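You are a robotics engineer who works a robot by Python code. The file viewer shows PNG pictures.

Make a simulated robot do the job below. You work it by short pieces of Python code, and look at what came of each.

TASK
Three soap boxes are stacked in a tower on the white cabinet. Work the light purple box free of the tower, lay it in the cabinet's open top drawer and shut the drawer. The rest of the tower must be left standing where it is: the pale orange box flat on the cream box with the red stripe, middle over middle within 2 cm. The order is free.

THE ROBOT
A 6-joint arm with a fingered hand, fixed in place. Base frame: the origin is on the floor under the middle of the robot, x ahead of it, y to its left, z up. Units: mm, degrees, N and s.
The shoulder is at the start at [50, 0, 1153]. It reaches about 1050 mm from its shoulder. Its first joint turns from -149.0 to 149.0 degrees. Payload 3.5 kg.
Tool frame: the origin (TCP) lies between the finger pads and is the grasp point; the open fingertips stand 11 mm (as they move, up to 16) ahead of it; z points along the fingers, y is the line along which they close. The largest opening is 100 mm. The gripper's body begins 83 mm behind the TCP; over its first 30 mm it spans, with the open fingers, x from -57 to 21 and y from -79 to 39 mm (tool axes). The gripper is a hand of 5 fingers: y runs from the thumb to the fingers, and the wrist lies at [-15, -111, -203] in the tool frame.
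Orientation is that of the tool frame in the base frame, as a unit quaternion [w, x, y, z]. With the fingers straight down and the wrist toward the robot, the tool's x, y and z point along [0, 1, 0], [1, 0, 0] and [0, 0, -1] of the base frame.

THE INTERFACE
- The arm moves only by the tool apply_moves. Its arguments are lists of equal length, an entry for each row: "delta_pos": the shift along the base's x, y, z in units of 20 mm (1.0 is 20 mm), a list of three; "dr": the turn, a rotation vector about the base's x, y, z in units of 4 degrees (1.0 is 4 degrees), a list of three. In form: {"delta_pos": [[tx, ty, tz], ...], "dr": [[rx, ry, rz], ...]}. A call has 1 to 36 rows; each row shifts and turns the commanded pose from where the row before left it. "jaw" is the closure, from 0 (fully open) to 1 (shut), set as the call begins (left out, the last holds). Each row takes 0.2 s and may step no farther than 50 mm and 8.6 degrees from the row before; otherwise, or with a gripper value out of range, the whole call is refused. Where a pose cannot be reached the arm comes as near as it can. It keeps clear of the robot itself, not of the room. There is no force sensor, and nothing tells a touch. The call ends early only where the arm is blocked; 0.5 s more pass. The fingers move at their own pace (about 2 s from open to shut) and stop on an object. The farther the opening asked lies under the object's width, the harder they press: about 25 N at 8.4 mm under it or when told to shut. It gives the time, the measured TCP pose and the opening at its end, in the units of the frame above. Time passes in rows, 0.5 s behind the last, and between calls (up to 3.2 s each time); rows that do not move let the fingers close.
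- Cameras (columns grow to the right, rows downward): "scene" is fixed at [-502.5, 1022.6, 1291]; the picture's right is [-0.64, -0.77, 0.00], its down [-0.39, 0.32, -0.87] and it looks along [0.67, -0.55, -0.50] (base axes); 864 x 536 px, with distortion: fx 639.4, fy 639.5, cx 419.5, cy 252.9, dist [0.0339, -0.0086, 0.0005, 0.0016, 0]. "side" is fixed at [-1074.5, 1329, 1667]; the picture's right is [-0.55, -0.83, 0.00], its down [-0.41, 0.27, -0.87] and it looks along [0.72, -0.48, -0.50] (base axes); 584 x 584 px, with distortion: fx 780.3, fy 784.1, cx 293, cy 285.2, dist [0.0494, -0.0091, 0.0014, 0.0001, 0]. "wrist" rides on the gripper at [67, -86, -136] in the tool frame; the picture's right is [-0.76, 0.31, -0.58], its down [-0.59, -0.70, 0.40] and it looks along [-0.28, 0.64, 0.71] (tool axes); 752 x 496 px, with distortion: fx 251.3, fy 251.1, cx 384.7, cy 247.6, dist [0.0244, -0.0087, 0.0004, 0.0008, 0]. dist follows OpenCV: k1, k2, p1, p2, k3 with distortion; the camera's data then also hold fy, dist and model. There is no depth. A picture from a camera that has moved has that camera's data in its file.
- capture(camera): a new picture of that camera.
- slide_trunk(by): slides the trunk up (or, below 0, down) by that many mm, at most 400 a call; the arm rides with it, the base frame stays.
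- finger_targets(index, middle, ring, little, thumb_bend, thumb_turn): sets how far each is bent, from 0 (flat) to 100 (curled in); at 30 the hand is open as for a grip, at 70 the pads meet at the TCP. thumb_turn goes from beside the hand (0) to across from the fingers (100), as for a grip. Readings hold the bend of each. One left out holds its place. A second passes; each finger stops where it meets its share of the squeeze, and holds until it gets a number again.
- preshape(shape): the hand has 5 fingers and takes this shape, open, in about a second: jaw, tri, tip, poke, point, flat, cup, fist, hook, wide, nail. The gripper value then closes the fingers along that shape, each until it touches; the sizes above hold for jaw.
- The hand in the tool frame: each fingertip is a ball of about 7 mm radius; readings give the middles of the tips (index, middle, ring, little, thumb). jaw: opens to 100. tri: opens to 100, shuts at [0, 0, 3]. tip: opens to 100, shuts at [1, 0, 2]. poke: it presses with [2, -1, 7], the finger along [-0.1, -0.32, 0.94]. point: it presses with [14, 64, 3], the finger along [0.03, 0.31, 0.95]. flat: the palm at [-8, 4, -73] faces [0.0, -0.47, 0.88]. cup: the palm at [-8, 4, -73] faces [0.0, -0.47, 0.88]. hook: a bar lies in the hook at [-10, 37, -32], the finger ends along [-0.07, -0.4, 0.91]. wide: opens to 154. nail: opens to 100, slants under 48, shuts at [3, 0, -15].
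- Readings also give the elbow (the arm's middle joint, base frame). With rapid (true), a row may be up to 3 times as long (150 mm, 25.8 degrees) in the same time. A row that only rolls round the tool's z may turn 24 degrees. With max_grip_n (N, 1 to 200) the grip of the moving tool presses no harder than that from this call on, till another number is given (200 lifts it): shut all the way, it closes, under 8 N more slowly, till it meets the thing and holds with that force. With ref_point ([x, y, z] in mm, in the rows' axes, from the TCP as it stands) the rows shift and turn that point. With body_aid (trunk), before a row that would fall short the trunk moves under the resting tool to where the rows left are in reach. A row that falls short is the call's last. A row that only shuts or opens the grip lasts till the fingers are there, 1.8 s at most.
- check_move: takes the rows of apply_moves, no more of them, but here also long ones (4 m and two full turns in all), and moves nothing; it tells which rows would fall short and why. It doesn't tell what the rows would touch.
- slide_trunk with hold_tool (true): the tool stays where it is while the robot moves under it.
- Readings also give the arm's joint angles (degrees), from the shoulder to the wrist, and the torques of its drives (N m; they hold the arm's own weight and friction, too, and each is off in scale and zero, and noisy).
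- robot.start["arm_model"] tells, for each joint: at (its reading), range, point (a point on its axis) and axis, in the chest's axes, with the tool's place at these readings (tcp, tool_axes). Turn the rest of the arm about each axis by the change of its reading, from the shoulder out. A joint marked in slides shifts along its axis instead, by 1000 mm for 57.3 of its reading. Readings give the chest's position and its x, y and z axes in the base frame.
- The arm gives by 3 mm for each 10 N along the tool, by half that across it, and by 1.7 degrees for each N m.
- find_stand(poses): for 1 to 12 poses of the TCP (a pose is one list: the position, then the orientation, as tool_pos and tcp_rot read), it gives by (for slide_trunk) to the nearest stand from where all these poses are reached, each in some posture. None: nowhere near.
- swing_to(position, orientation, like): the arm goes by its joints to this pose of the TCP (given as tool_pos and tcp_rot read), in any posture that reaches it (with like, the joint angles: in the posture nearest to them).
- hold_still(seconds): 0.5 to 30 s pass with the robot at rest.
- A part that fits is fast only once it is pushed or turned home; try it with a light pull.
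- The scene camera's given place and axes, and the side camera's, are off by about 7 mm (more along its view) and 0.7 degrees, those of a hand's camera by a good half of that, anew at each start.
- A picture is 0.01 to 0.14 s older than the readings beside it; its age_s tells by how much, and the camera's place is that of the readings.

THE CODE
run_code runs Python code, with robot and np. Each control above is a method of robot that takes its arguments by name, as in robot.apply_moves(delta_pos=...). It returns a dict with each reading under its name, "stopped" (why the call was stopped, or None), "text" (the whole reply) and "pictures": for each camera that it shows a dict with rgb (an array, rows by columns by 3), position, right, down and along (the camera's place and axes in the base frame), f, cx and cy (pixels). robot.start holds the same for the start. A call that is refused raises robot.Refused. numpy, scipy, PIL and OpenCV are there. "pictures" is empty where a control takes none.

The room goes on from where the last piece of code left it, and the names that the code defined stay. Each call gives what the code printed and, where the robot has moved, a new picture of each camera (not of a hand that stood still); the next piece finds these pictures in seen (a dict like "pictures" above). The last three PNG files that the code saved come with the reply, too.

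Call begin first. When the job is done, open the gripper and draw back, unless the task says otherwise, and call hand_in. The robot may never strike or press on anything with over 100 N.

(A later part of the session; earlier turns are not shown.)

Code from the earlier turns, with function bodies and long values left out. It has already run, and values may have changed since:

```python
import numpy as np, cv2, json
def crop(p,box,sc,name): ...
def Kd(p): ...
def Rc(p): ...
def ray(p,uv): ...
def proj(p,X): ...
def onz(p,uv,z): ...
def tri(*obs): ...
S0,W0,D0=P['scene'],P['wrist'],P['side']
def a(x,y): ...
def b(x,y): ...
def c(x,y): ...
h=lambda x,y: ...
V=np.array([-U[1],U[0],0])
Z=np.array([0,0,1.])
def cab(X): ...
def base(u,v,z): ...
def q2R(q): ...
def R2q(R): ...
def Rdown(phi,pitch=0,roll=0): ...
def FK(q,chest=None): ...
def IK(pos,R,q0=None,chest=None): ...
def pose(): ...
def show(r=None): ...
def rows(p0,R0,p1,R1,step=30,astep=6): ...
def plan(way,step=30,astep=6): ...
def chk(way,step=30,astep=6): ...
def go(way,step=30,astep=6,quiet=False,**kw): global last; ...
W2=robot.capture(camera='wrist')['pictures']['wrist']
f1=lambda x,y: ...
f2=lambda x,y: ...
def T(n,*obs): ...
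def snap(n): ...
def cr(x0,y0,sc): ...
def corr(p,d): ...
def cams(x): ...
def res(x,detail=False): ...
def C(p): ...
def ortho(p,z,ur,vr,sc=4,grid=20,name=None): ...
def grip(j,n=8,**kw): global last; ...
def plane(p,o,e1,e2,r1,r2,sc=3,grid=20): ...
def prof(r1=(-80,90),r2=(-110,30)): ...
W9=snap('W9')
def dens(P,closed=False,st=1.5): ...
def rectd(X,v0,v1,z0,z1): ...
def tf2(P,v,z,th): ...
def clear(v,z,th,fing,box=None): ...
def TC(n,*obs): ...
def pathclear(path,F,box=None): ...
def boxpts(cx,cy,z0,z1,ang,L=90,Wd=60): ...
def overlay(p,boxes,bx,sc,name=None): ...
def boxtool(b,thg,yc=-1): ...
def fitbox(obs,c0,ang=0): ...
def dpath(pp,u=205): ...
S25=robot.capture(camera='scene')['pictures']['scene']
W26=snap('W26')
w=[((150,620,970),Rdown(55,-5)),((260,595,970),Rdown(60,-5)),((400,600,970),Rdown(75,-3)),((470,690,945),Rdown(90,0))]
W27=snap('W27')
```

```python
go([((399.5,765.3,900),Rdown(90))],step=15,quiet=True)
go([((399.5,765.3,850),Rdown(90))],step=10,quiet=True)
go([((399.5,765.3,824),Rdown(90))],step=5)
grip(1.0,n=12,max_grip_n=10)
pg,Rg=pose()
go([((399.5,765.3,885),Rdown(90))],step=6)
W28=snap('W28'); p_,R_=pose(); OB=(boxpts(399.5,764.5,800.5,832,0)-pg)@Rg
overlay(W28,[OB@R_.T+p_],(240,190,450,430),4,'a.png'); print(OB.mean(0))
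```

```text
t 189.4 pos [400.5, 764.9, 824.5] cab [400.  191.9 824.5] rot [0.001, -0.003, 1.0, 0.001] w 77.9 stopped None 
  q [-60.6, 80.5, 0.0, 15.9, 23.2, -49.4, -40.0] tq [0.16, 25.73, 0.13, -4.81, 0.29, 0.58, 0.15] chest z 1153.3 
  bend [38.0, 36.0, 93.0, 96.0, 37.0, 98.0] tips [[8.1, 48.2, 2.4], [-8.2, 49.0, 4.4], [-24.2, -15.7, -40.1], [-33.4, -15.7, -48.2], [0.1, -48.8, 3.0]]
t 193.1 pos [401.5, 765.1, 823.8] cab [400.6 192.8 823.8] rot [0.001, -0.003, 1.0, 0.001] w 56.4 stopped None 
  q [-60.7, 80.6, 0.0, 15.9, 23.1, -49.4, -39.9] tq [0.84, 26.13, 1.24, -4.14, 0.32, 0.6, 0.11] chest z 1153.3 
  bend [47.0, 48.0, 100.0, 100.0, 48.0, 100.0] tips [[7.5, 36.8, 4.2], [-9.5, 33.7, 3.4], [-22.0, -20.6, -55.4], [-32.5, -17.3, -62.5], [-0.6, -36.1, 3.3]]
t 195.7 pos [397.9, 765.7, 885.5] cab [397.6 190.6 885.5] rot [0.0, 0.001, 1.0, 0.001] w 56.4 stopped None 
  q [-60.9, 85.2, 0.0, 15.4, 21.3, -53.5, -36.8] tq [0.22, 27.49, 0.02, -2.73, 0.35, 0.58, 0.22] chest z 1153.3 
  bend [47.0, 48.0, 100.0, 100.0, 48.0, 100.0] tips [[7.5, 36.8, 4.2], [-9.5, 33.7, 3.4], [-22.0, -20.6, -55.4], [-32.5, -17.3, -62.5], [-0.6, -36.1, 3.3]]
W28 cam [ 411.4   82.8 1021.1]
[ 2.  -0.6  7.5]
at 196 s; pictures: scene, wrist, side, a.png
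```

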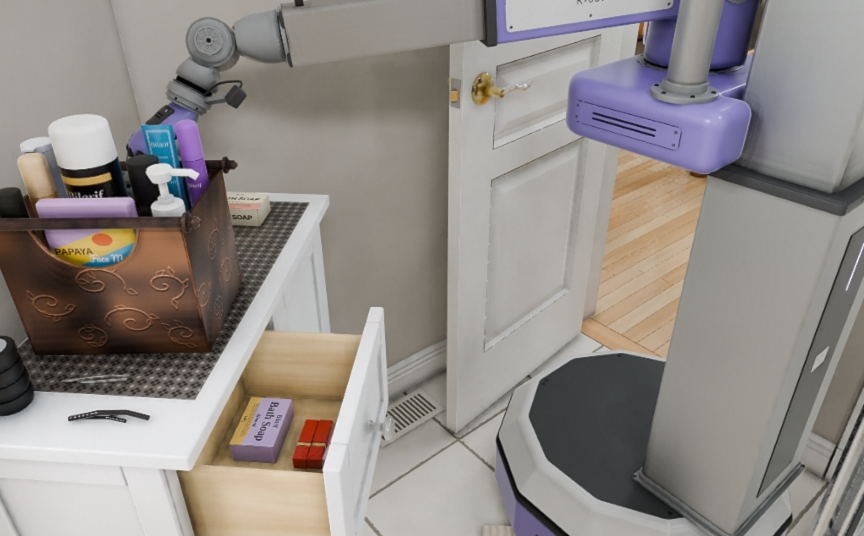

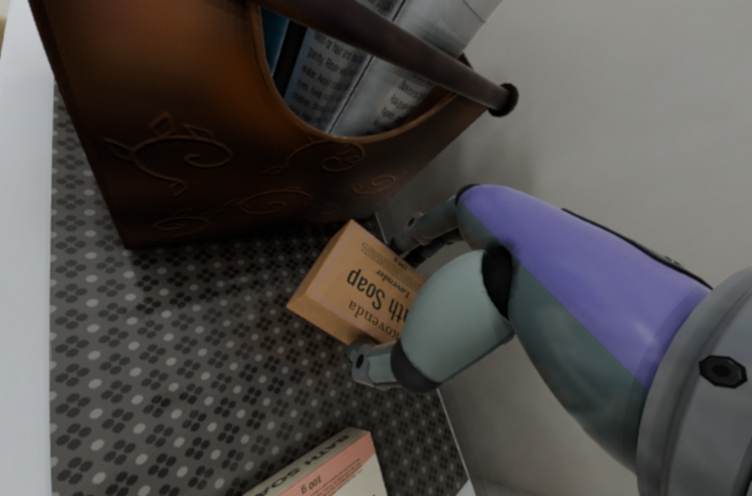

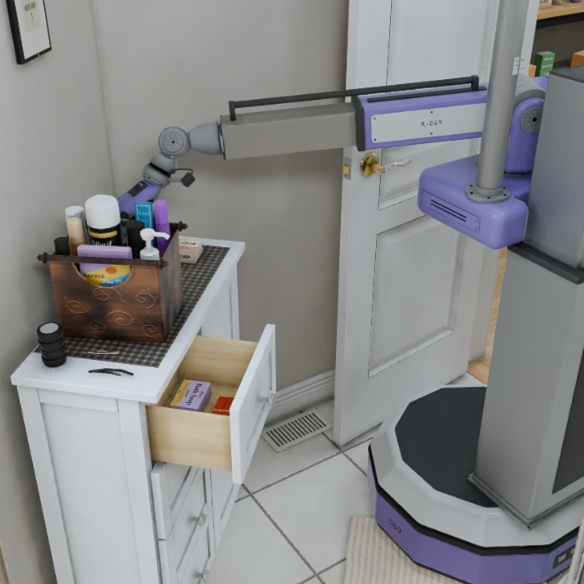

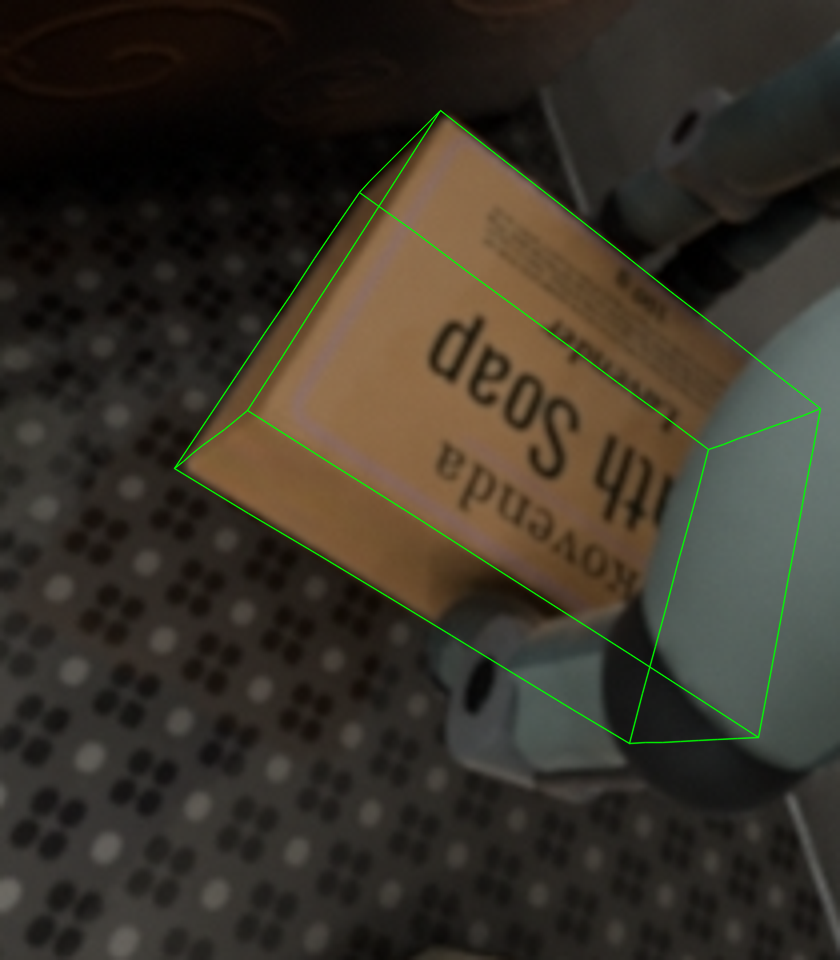

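```python
go([((441.8,651.2,885),Rdown(90)),((441.8,651.2,866),Rdown(90))],step=10)
go([((441.8,651.2,854.6),Rdown(90))],step=2.5)
crop(robot.capture(camera='scene')['pictures']['scene'],(190,110,340,250),7,'b.png')
```

```text
t 199.6 pos [443.6, 650.6, 867.1] cab [511.7 142.4 867.1] rot [-0.003, 0.001, 1.0, -0.003] w 57.4 stopped None 
  q [-52.8, 83.2, 0.0, 11.5, 26.3, -55.4, -46.6] tq [0.88, 25.06, 0.42, -4.0, 0.41, 0.55, 0.11] chest z 1153.3 
  bend [46.0, 48.0, 100.0, 100.0, 48.0, 100.0] tips [[8.4, 35.6, 4.3], [-8.1, 34.2, 3.8], [-22.0, -20.6, -55.4], [-32.5, -17.3, -62.5], [-0.6, -36.1, 3.3]]
t 201.1 pos [441.6, 651.8, 856.0] cab [509.4 141.8 856. ] rot [0.0, 0.002, 1.0, 0.001] w 57.4 stopped None 
  q [-53.0, 82.2, 0.0, 11.5, 26.6, -54.0, -47.2] tq [-0.59, 20.89, 0.55, -3.72, 0.33, 0.34, 0.1] chest z 1153.4 
  bend [46.0, 48.0, 100.0, 100.0, 48.0, 100.0] tips [[8.4, 35.6, 4.3], [-8.1, 34.2, 3.8], [-22.0, -20.6, -55.4], [-32.5, -17.3, -62.5], [-0.6, -36.1, 3.3]]
at 201 s; pictures: scene, wrist, side, b.png
```

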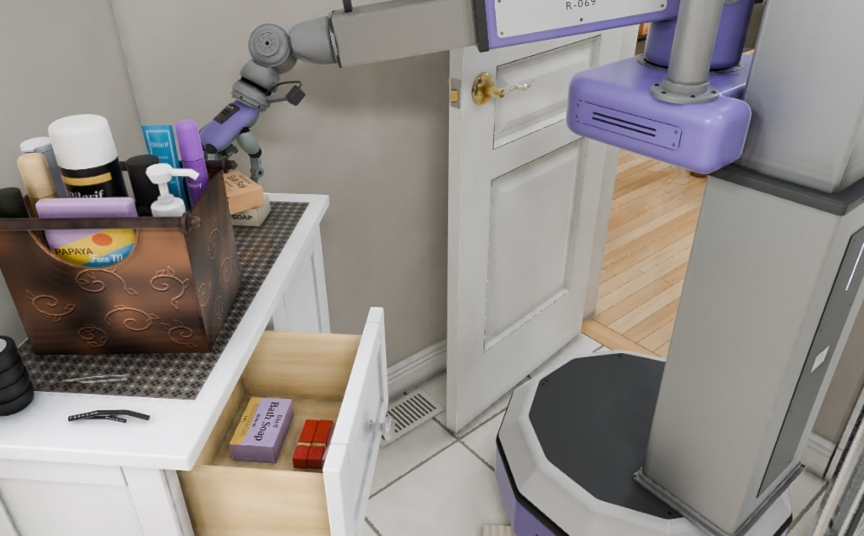

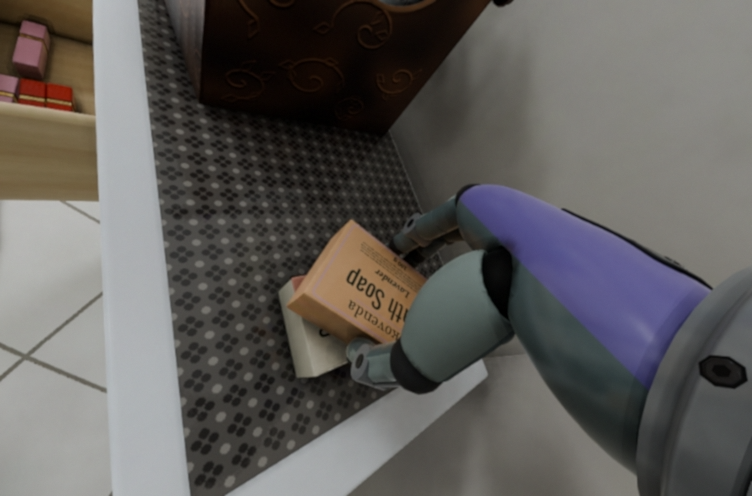

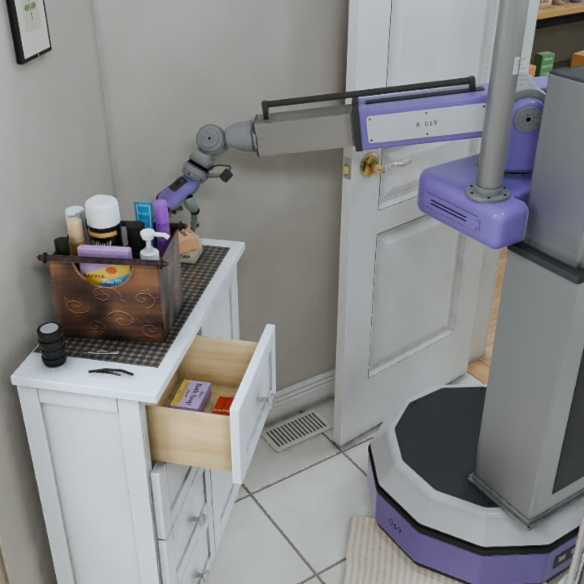

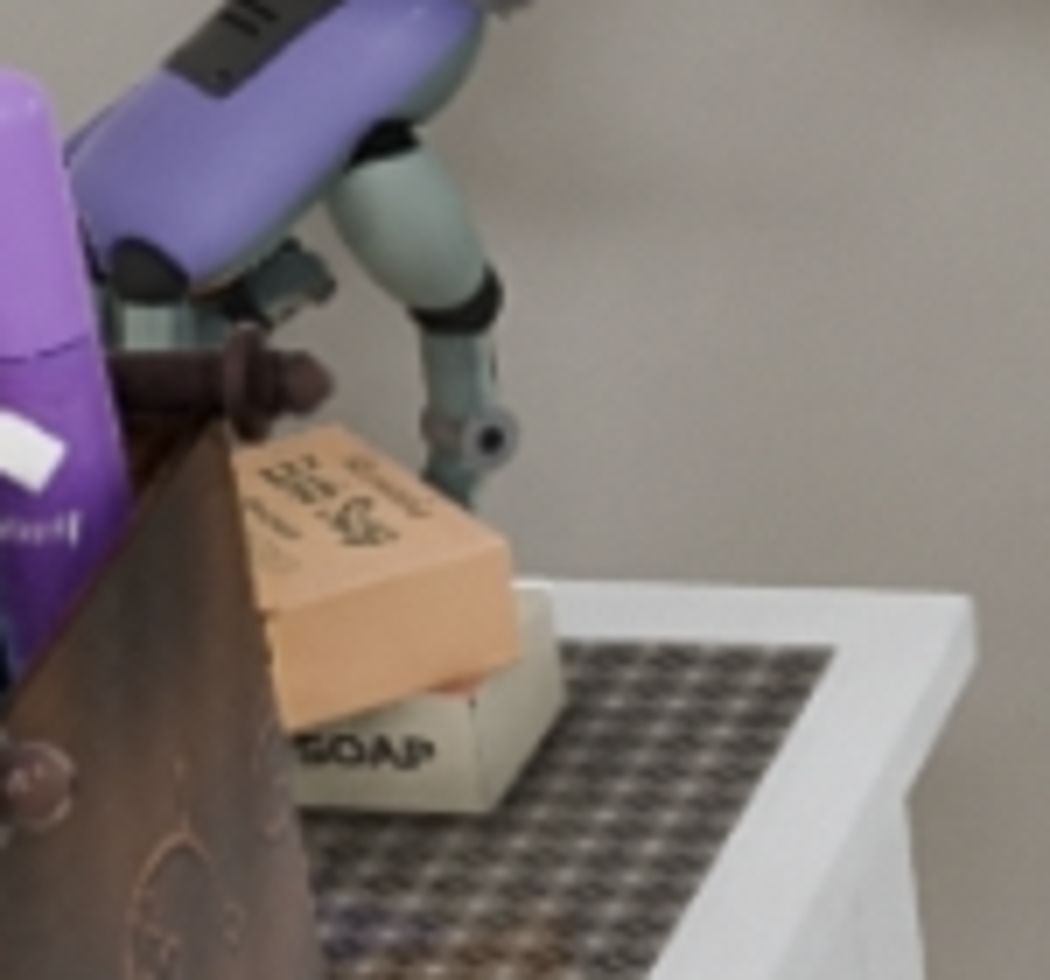

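```python
grip(0.17,n=9)
go([((441.8,651.2,900),Rdown(90))],step=8,quiet=True)
go([((470,690,945),Rdown(90))],step=15)
W29=snap('W29')
overlay(W29,[boxpts(441.3,650.8,832,863.5,0),boxpts(441.3,650.8,800.5,832,45)],(170,260,370,450),5,'a.png');
crop(robot.capture(camera='scene')['pictures']['scene'],(190,130,340,250),7,'b.png')
```

```text
t 204.1 pos [440.1, 650.9, 855.1] cab [509.  140.1 855.1] rot [0.0, 0.002, 1.0, 0.001] w 84.3 stopped None 
  q [-53.0, 82.0, 0.0, 11.5, 26.6, -53.8, -47.2] tq [0.49, 23.38, 0.62, -4.01, 0.42, 0.47, 0.03] chest z 1153.3 
  bend [36.0, 37.0, 94.0, 96.0, 36.0, 98.0] tips [[9.8, 48.0, 2.5], [-7.5, 49.8, 3.9], [-24.0, -16.9, -40.7], [-33.7, -16.0, -48.3], [-0.6, -49.9, 3.1]]
t 207.4 pos [471.2, 689.7, 947.4] cab [503.2 189.5 947.4] rot [-0.001, 0.002, 1.0, 0.003] w 84.3 stopped None 
  q [-52.8, 89.7, 0.0, 13.8, 25.0, -60.7, -43.6] tq [0.36, 25.32, 0.91, -0.91, 0.34, 0.5, 0.1] chest z 1153.3 
  bend [36.0, 37.0, 94.0, 96.0, 36.0, 98.0] tips [[9.8, 48.0, 2.5], [-7.5, 49.8, 3.9], [-24.0, -16.9, -40.7], [-33.7, -16.0, -48.3], [-0.6, -49.9, 3.1]]
W29 cam [ 519.2   81.6 1081.6]
at 208 s; pictures: scene, wrist, side, a.png, b.png
```

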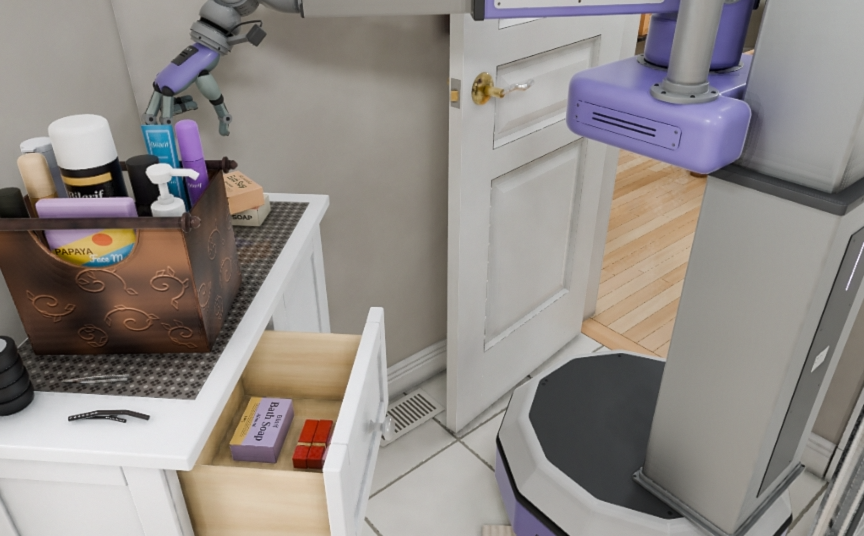

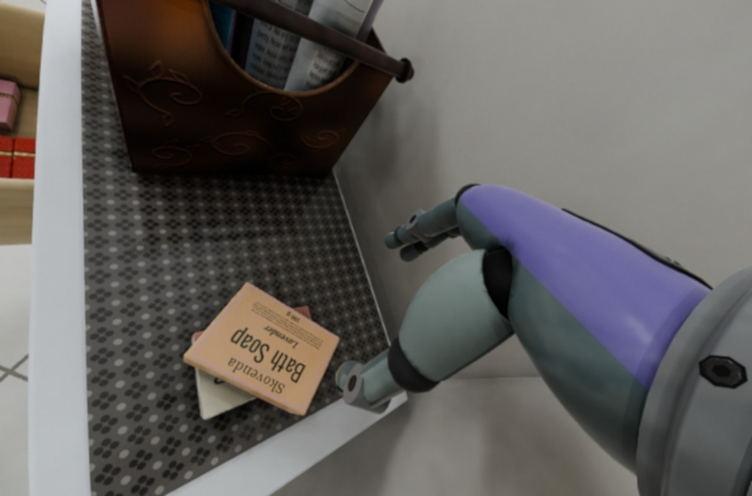

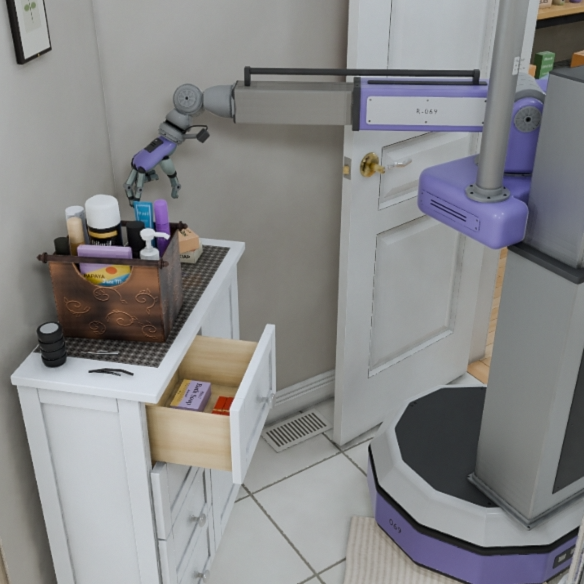

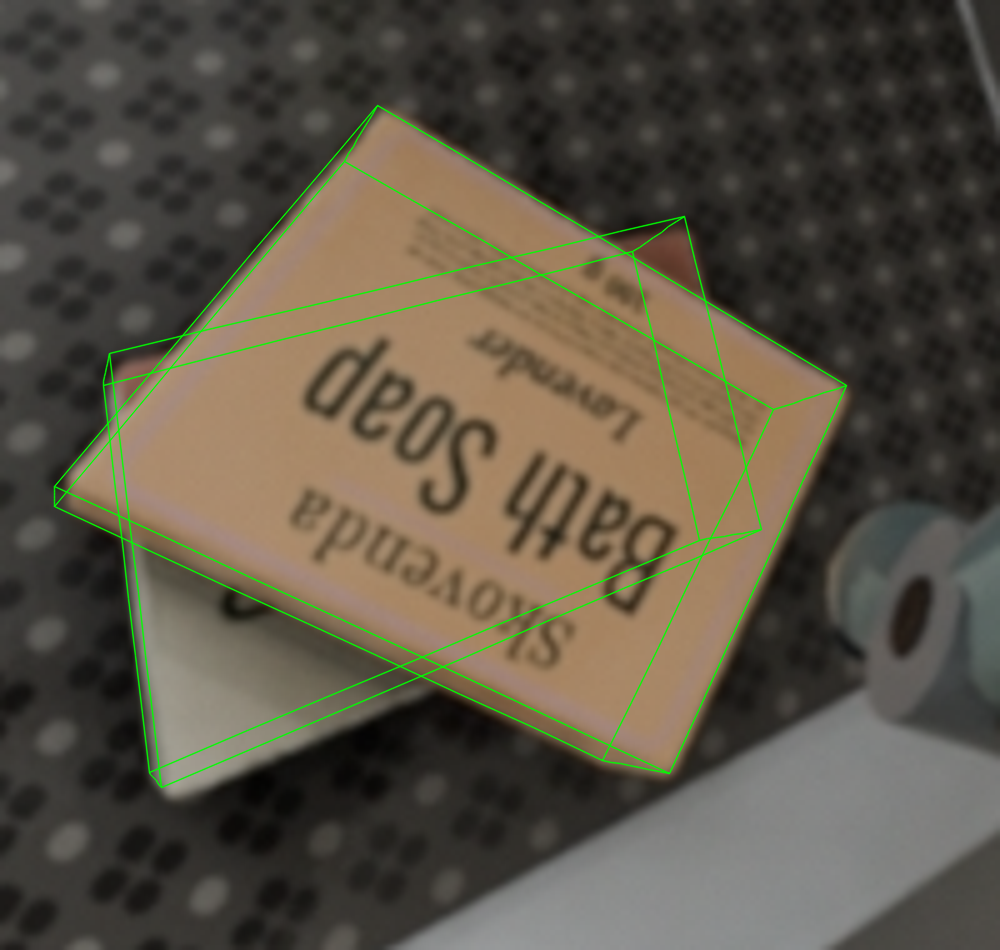

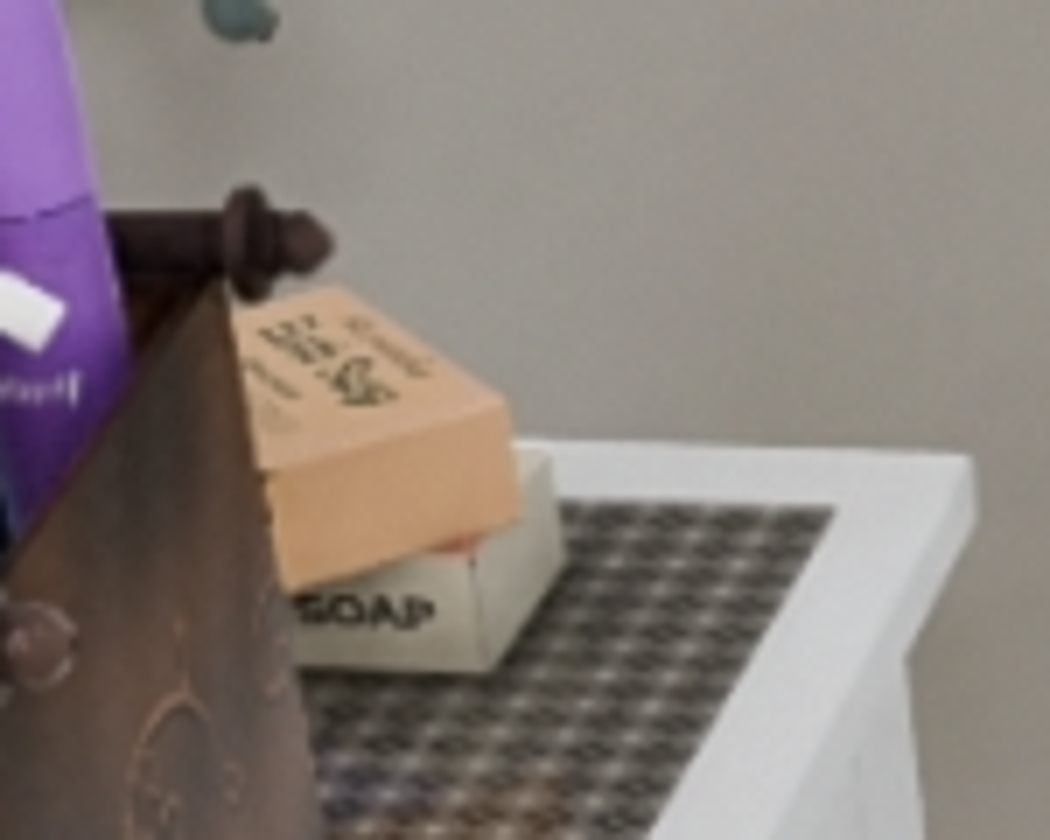

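```python
crop(W9,(70,270,310,470),5,'a.png'); crop(W0,(110,160,290,260),6,'b.png'); crop(D0,(135,440,235,584),7,'c.png')
for v in (-215,-30):
    for t in (30,40):
        print(v,t,IK(base(160,v,722),Rdown(45,t),q0=[-111.7,63.6,0,2.2,-77.6,-59.7,108.6]))
```

```text
-215 30 [-115.5   60.7    0.     8.9  -77.7  -62.7  112.3]
-215 40 [-117.2   57.6    0.     9.7  -88.2  -68.2  119.9]
-30 30 [-99.6  64.    0.   13.2 -81.2 -49.5 105.2]
-30 40 [-100.9   61.1    0.    13.7  -94.8  -54.1  116.4]
at 208 s; pictures: a.png, b.png, c.png
```

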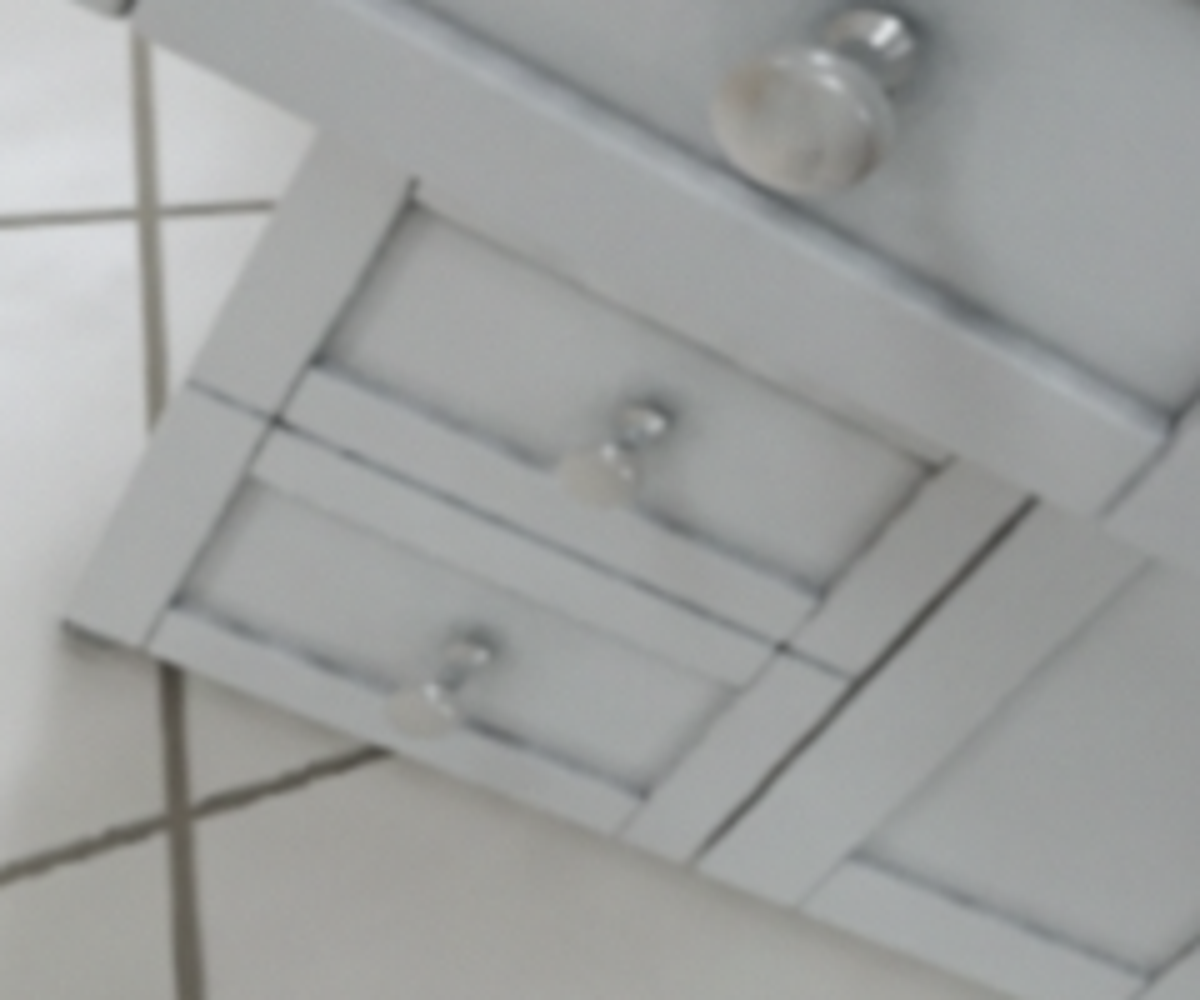

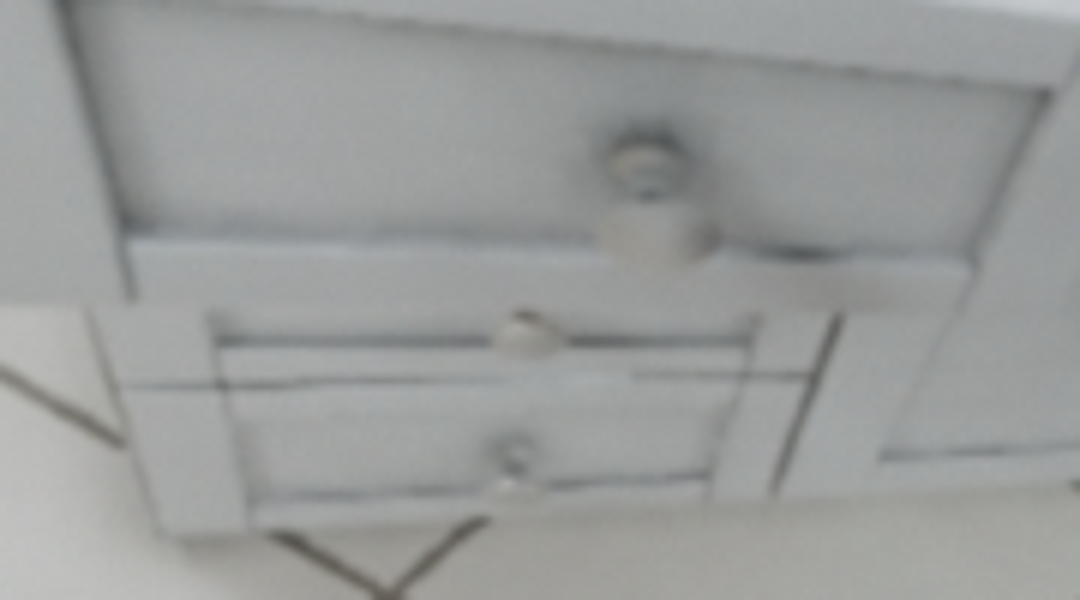

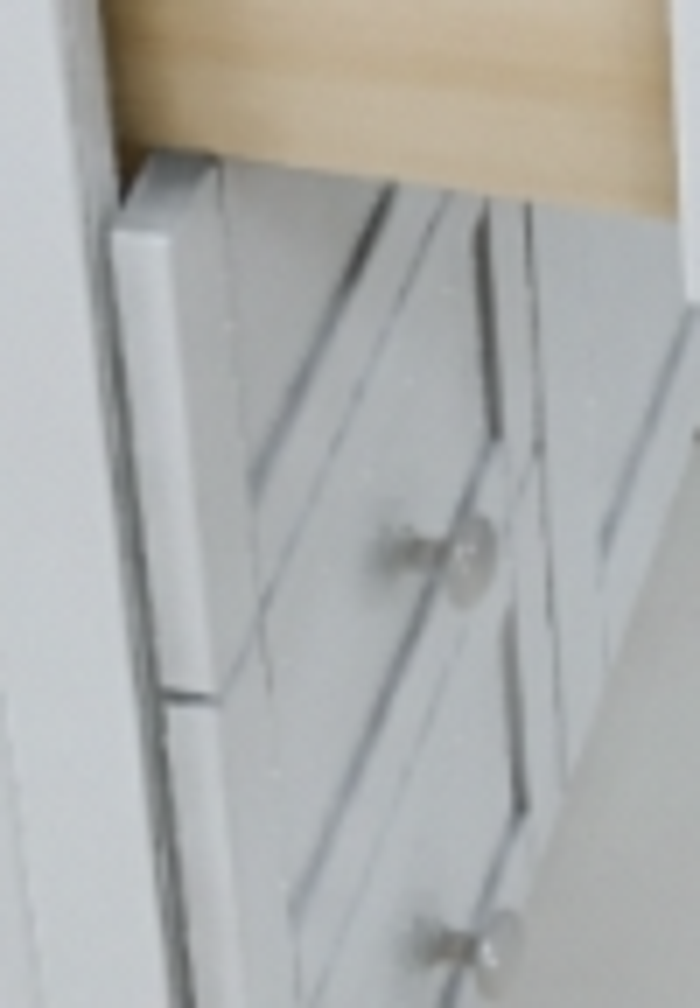

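```python
g9=cr(70,270,5);g0=cr(110,160,6);gd=cr(135,440,7)
TC('seam left',(W9,g9(188,382)),(W0,g0(120,387)),(D0,gd(218,700)))
TC('seam right',(W9,g9(852,680)),(W0,g0(815,377)),(D0,gd(541,457)))
TC('knob2',(W9,g9(597,480)),(W0,g0(527,340)),(D0,gd(475,558)))
TC('knob1',(W9,g9(797,128)),(W0,g0(655,235)),(D0,(271.5,399)))
w=[((400,600,970),Rdown(75,-3)),((260,595,970),Rdown(60,-5)),((150,620,970),Rdown(55,-5)),(base(190,-200,930),Rdown(45,10)),(base(160,-235,850),Rdown(45,30))]
for p1,R1 in w: print(cab(p1),IK(np.array(p1),R1))
chk(w)
```

```text
seam left cab [ 43.2  -5.9 346.4] [29.6, 29.8, 56.5]
seam right cab [308.3  30.9 223.2] [3.5, 2.8, 3.3]
knob2 cab [167.2   1.3 322.4] [0.3, 0.9, 0.6]
knob1 cab [ 167.9 -163.9  686.6] [1.3, 1.2, 2.3]
[517.1  75.8 970. ] [-56.1  92.4   0.    7.1  12.  -60.4 -21.9]
[422.3 -27.4 970. ] [-71.   93.1   0.    3.3  -6.7 -61.7  12.5]
[327.3 -88.2 970. ] [-83.9  93.    0.    3.4 -16.5 -65.3  32.1]
[ 190. -200.  930.] [-107.8   85.5    0.     4.3  -44.9  -67.3   74. ]
[ 160. -235.  850.] [-117.5   71.5    0.     5.6  107.8   67.3  -78.7]
24 rows: every row is in reach
fingertips at the last pose, as now bent (base frame): [[-49.0, 672.0, 871.0], [-35.0, 661.0, 870.0], [-80.0, 594.0, 876.0], [-76.0, 585.0, 883.0], [-102.0, 606.0, 821.0]]
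at 208 s; pictures: scene, wrist, side
```

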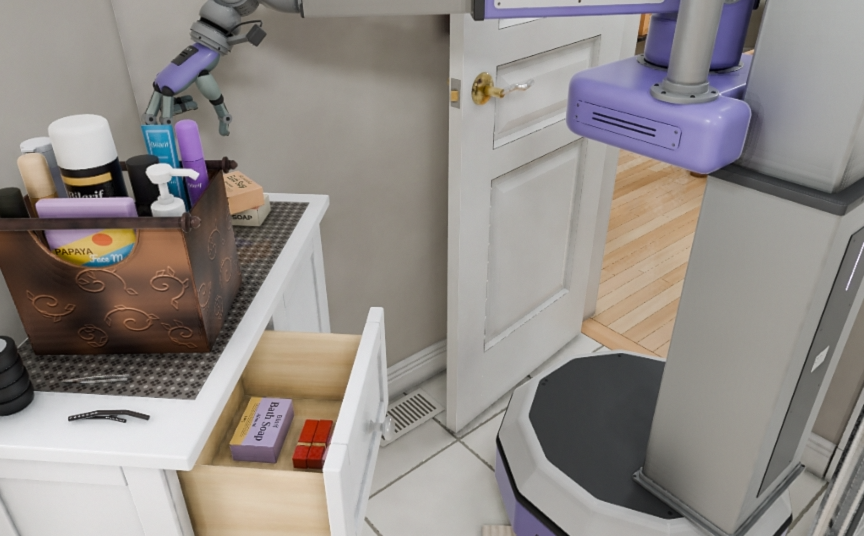

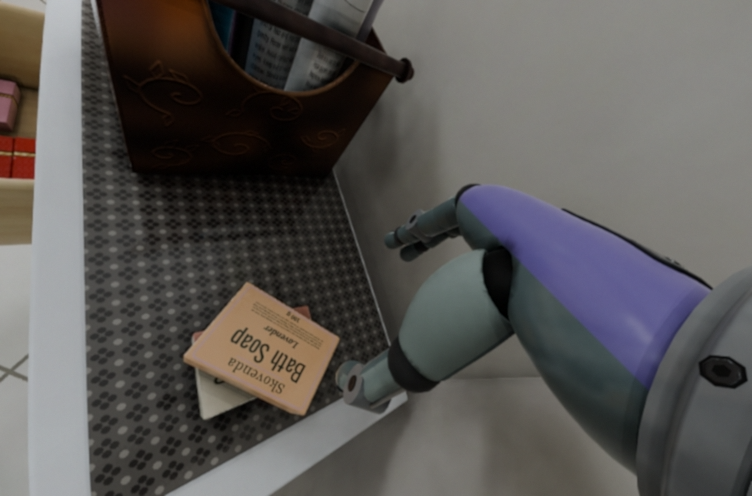

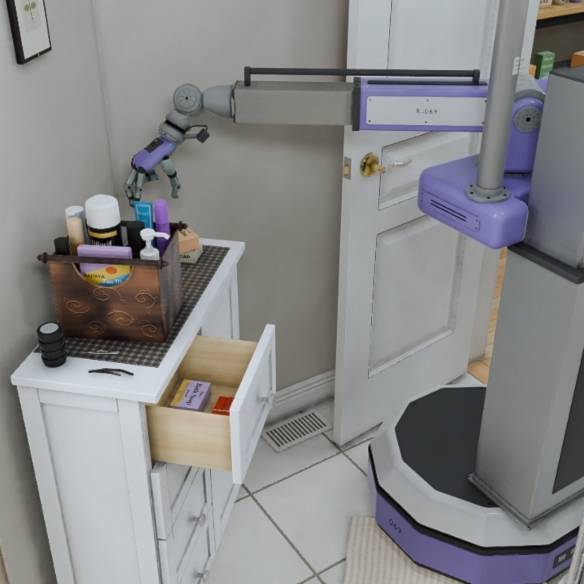

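```python
print('shower corner',onz(C(W0),(303,465),0),onz(C(W0),(303,465),100),onz(C(W2),(222,452),0),onz(C(W2),(222,452),100),onz(C(W2),(0,350),100))
print('wrist at push start',base(160,-215,722)+Rdown(45,35)@[-15,-111,-203])
go(w)
last=robot.finger_targets(index=27,middle=26,thumb_bend=60); last=robot.hold_still(seconds=1); show()
```

```text
shower corner [-321.4   44.4    0. ] [-316.2   88.2  100. ] [-321.3   33.2    0. ] [-290.6   95.8  100. ] [-720.2  557.5  100. ]
wrist at push start [-193.8  492.9  824.6]
t 213.9 pos [-71.2, 635.4, 847.2] cab [ 161.1 -234.9  847.2] rot [0.1, 0.37, 0.892, 0.24] w 84.3 stopped None 
  q [-117.4, 71.4, 0.0, 5.4, -72.5, -67.3, 101.5] tq [0.51, 18.49, 0.64, -8.3, -0.82, -0.07, 0.11] chest z 1153.5 
  bend [36.0, 37.0, 94.0, 96.0, 36.0, 98.0] tips [[9.8, 48.0, 2.5], [-7.5, 49.8, 3.9], [-24.0, -16.9, -40.7], [-33.7, -16.0, -48.3], [-0.6, -49.9, 3.1]]
t 216.1 pos [-71.4, 635.4, 847.3] cab [ 160.9 -235.   847.3] rot [0.1, 0.37, 0.892, 0.24] w 78.0 stopped None 
  q [-117.5, 71.4, 0.0, 5.4, -72.5, -67.3, 101.5] tq [0.27, 18.7, 0.78, -8.34, -0.8, -0.05, 0.04] chest z 1153.5 
  bend [28.0, 26.0, 94.0, 96.0, 38.0, 98.0] tips [[7.3, 58.9, -0.9], [-10.5, 63.1, 1.8], [-24.0, -16.9, -40.7], [-33.7, -16.0, -48.3], [2.2, -32.6, 5.2]]
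at 216 s; pictures: scene, wrist, side
```

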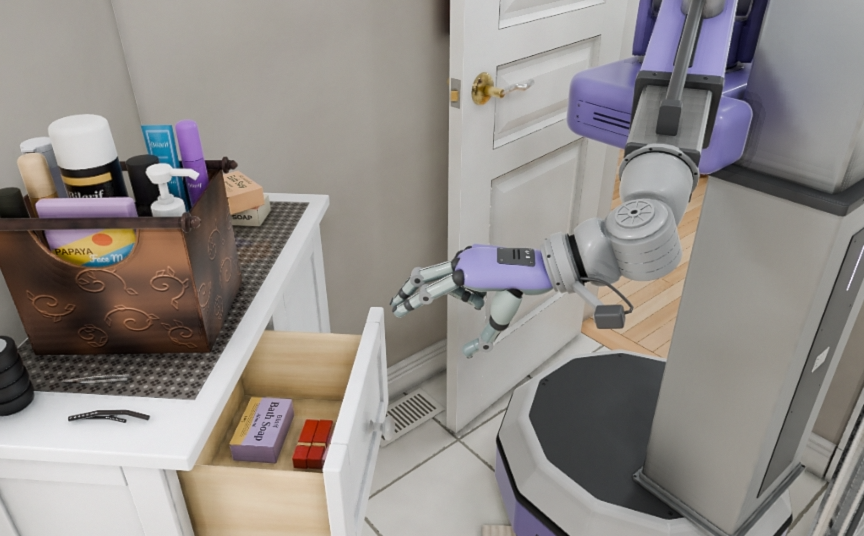

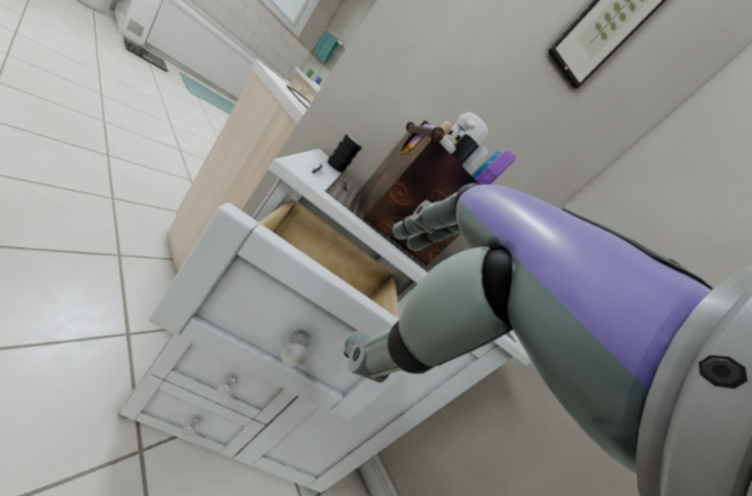

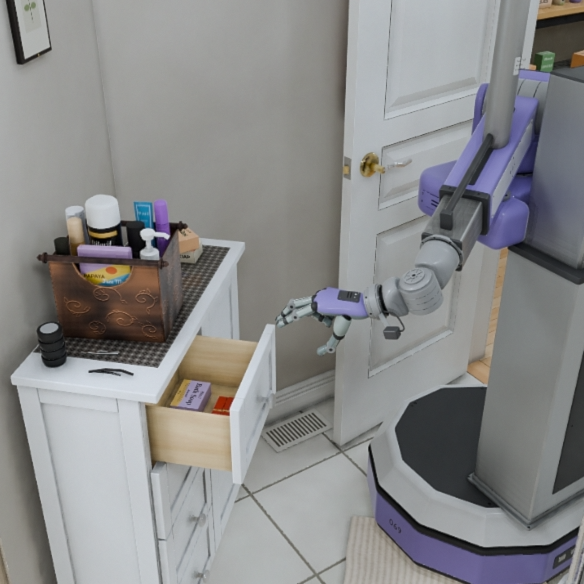

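```python
last=robot.finger_targets(index=21); last=robot.hold_still(seconds=0.6); show()
w=[(base(165,-222,780),Rdown(45,36)),(base(165,-215,711),Rdown(45,40))]
chk(w+[(base(165,-33,711),Rdown(45,40))],step=15)
```

```text
t 217.9 pos [-71.4, 635.4, 847.3] cab [ 160.9 -235.   847.3] rot [0.1, 0.37, 0.892, 0.24] w 86.0 stopped None 
  q [-117.5, 71.4, 0.0, 5.4, -72.5, -67.3, 101.5] tq [0.26, 18.73, 0.88, -8.11, -0.75, -0.1, 0.1] chest z 1153.5 
  bend [21.0, 26.0, 94.0, 96.0, 39.0, 98.0] tips [[7.7, 68.1, -6.5], [-10.5, 63.1, 1.8], [-24.0, -16.9, -40.7], [-33.7, -16.0, -48.3], [2.1, -31.7, 5.1]]
23 rows: every row is in reach
fingertips at the last pose, as now bent (base frame): [[103.0, 814.0, 761.0], [117.0, 801.0, 751.0], [64.0, 729.0, 733.0], [67.0, 720.0, 740.0], [58.0, 760.0, 688.0]]
at 218 s; pictures: scene, wrist, side
```

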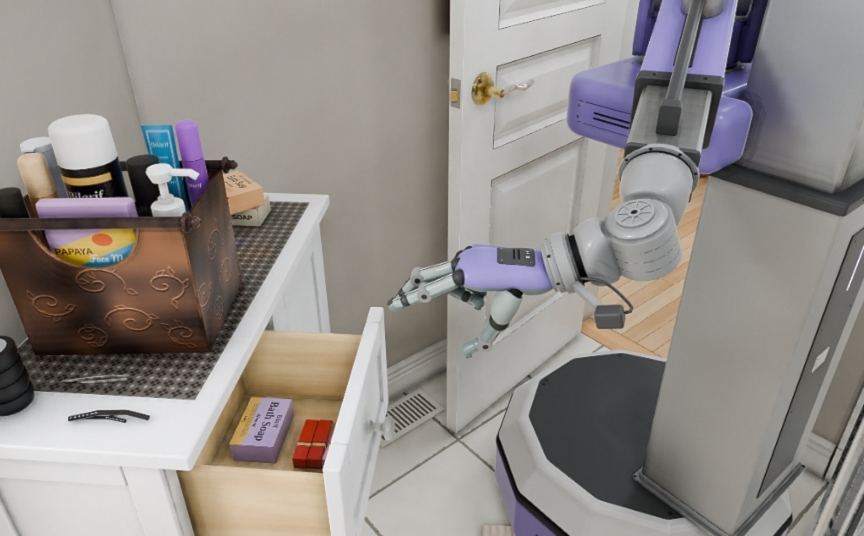

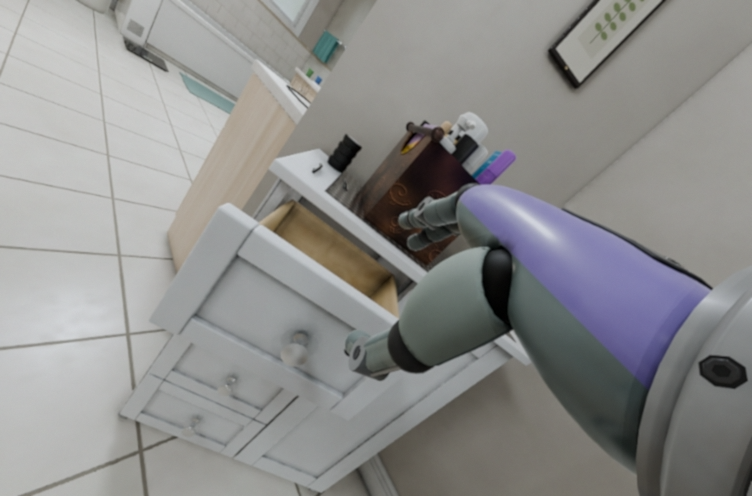

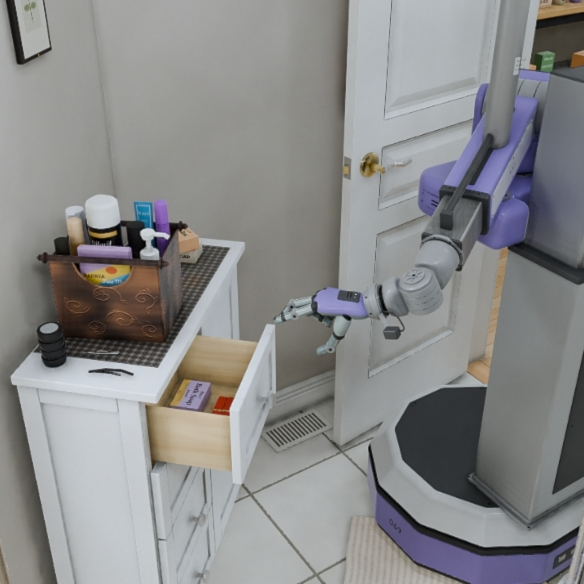

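```python
go(w,step=12)
go([(base(165,-165,711),Rdown(45,40))],step=4)
crop(robot.capture(camera='scene')['pictures']['scene'],(200,280,500,500),4,'b.png')
```

```text
t 220.8 pos [-55.1, 645.8, 712.4] cab [ 165.  -216.1  712.4] rot [0.131, 0.359, 0.868, 0.317] w 86.1 stopped None 
  q [-117.1, 56.7, 0.0, 9.6, -88.6, -68.1, 121.0] tq [-0.02, 17.83, 0.47, -14.35, -0.69, -0.24, 0.14] chest z 1153.5 
  bend [21.0, 26.0, 94.0, 96.0, 39.0, 98.0] tips [[7.7, 68.1, -6.5], [-10.5, 63.1, 1.8], [-24.0, -16.9, -40.7], [-33.7, -16.0, -48.3], [2.1, -31.7, 5.1]]
t 223.9 pos [-20.9, 682.4, 712.6] cab [ 162.9 -166.1  712.6] rot [0.133, 0.36, 0.867, 0.318] w 86.0 stopped None 
  q [-112.3, 57.4, 0.0, 10.5, -91.2, -64.3, 120.4] tq [3.42, 20.18, 0.17, -11.84, -0.88, -0.37, 0.04] chest z 1153.5 
  bend [21.0, 27.0, 94.0, 96.0, 39.0, 98.0] tips [[7.7, 68.1, -6.5], [-12.4, 63.4, 3.1], [-24.0, -16.9, -40.7], [-33.7, -16.0, -48.3], [2.1, -31.7, 5.1]]
at 224 s; pictures: scene, wrist, side, b.png
```

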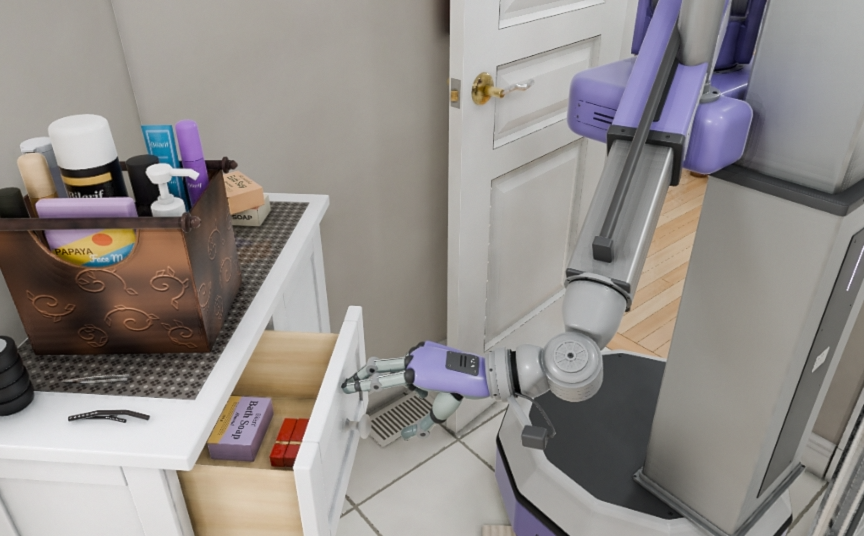

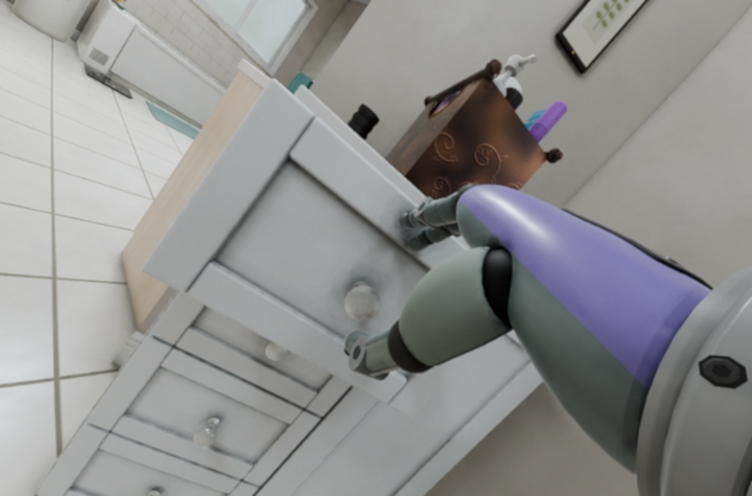

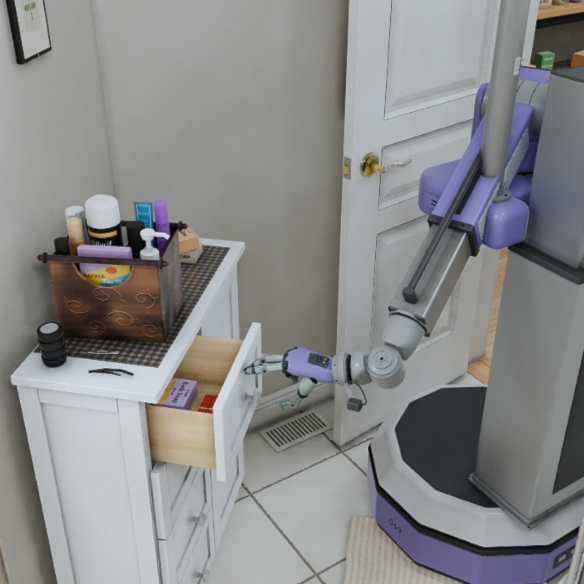

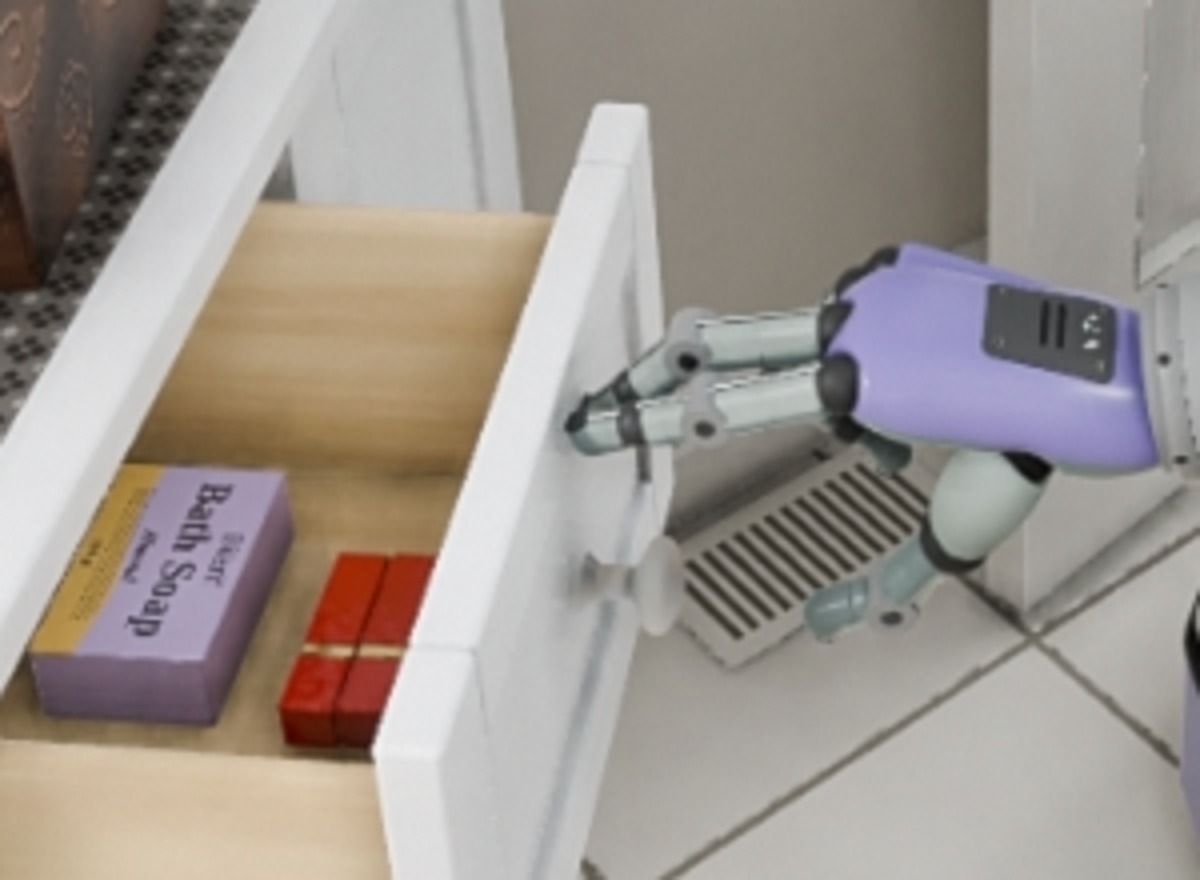

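```python
p_,R_=pose()
n=29; d=(V*116/n+Z*(-1.0)/n)
last=robot.apply_moves(delta_pos=[list(map(float,d/20))]*n,dr=[[0,0,0]]*n); show()
crop(robot.capture(camera='side')['pictures']['side'],(120,320,300,500),5,'b.png')
```

```text
t 230.2 pos [61.6, 763.1, 712.2] cab [163.4 -50.7 712.2] rot [0.132, 0.358, 0.868, 0.317] w 85.7 stopped None 
  q [-102.2, 59.8, 0.0, 13.1, -95.3, -55.3, 118.1] tq [3.36, 24.15, 0.44, -10.25, -0.9, -0.43, 0.02] chest z 1153.5 
  bend [21.0, 28.0, 94.0, 96.0, 39.0, 98.0] tips [[6.4, 68.7, -5.7], [-11.5, 60.9, 3.2], [-24.0, -16.9, -40.7], [-33.7, -16.0, -48.3], [2.1, -31.7, 5.1]]
at 230 s; pictures: scene, wrist, side, b.png
```

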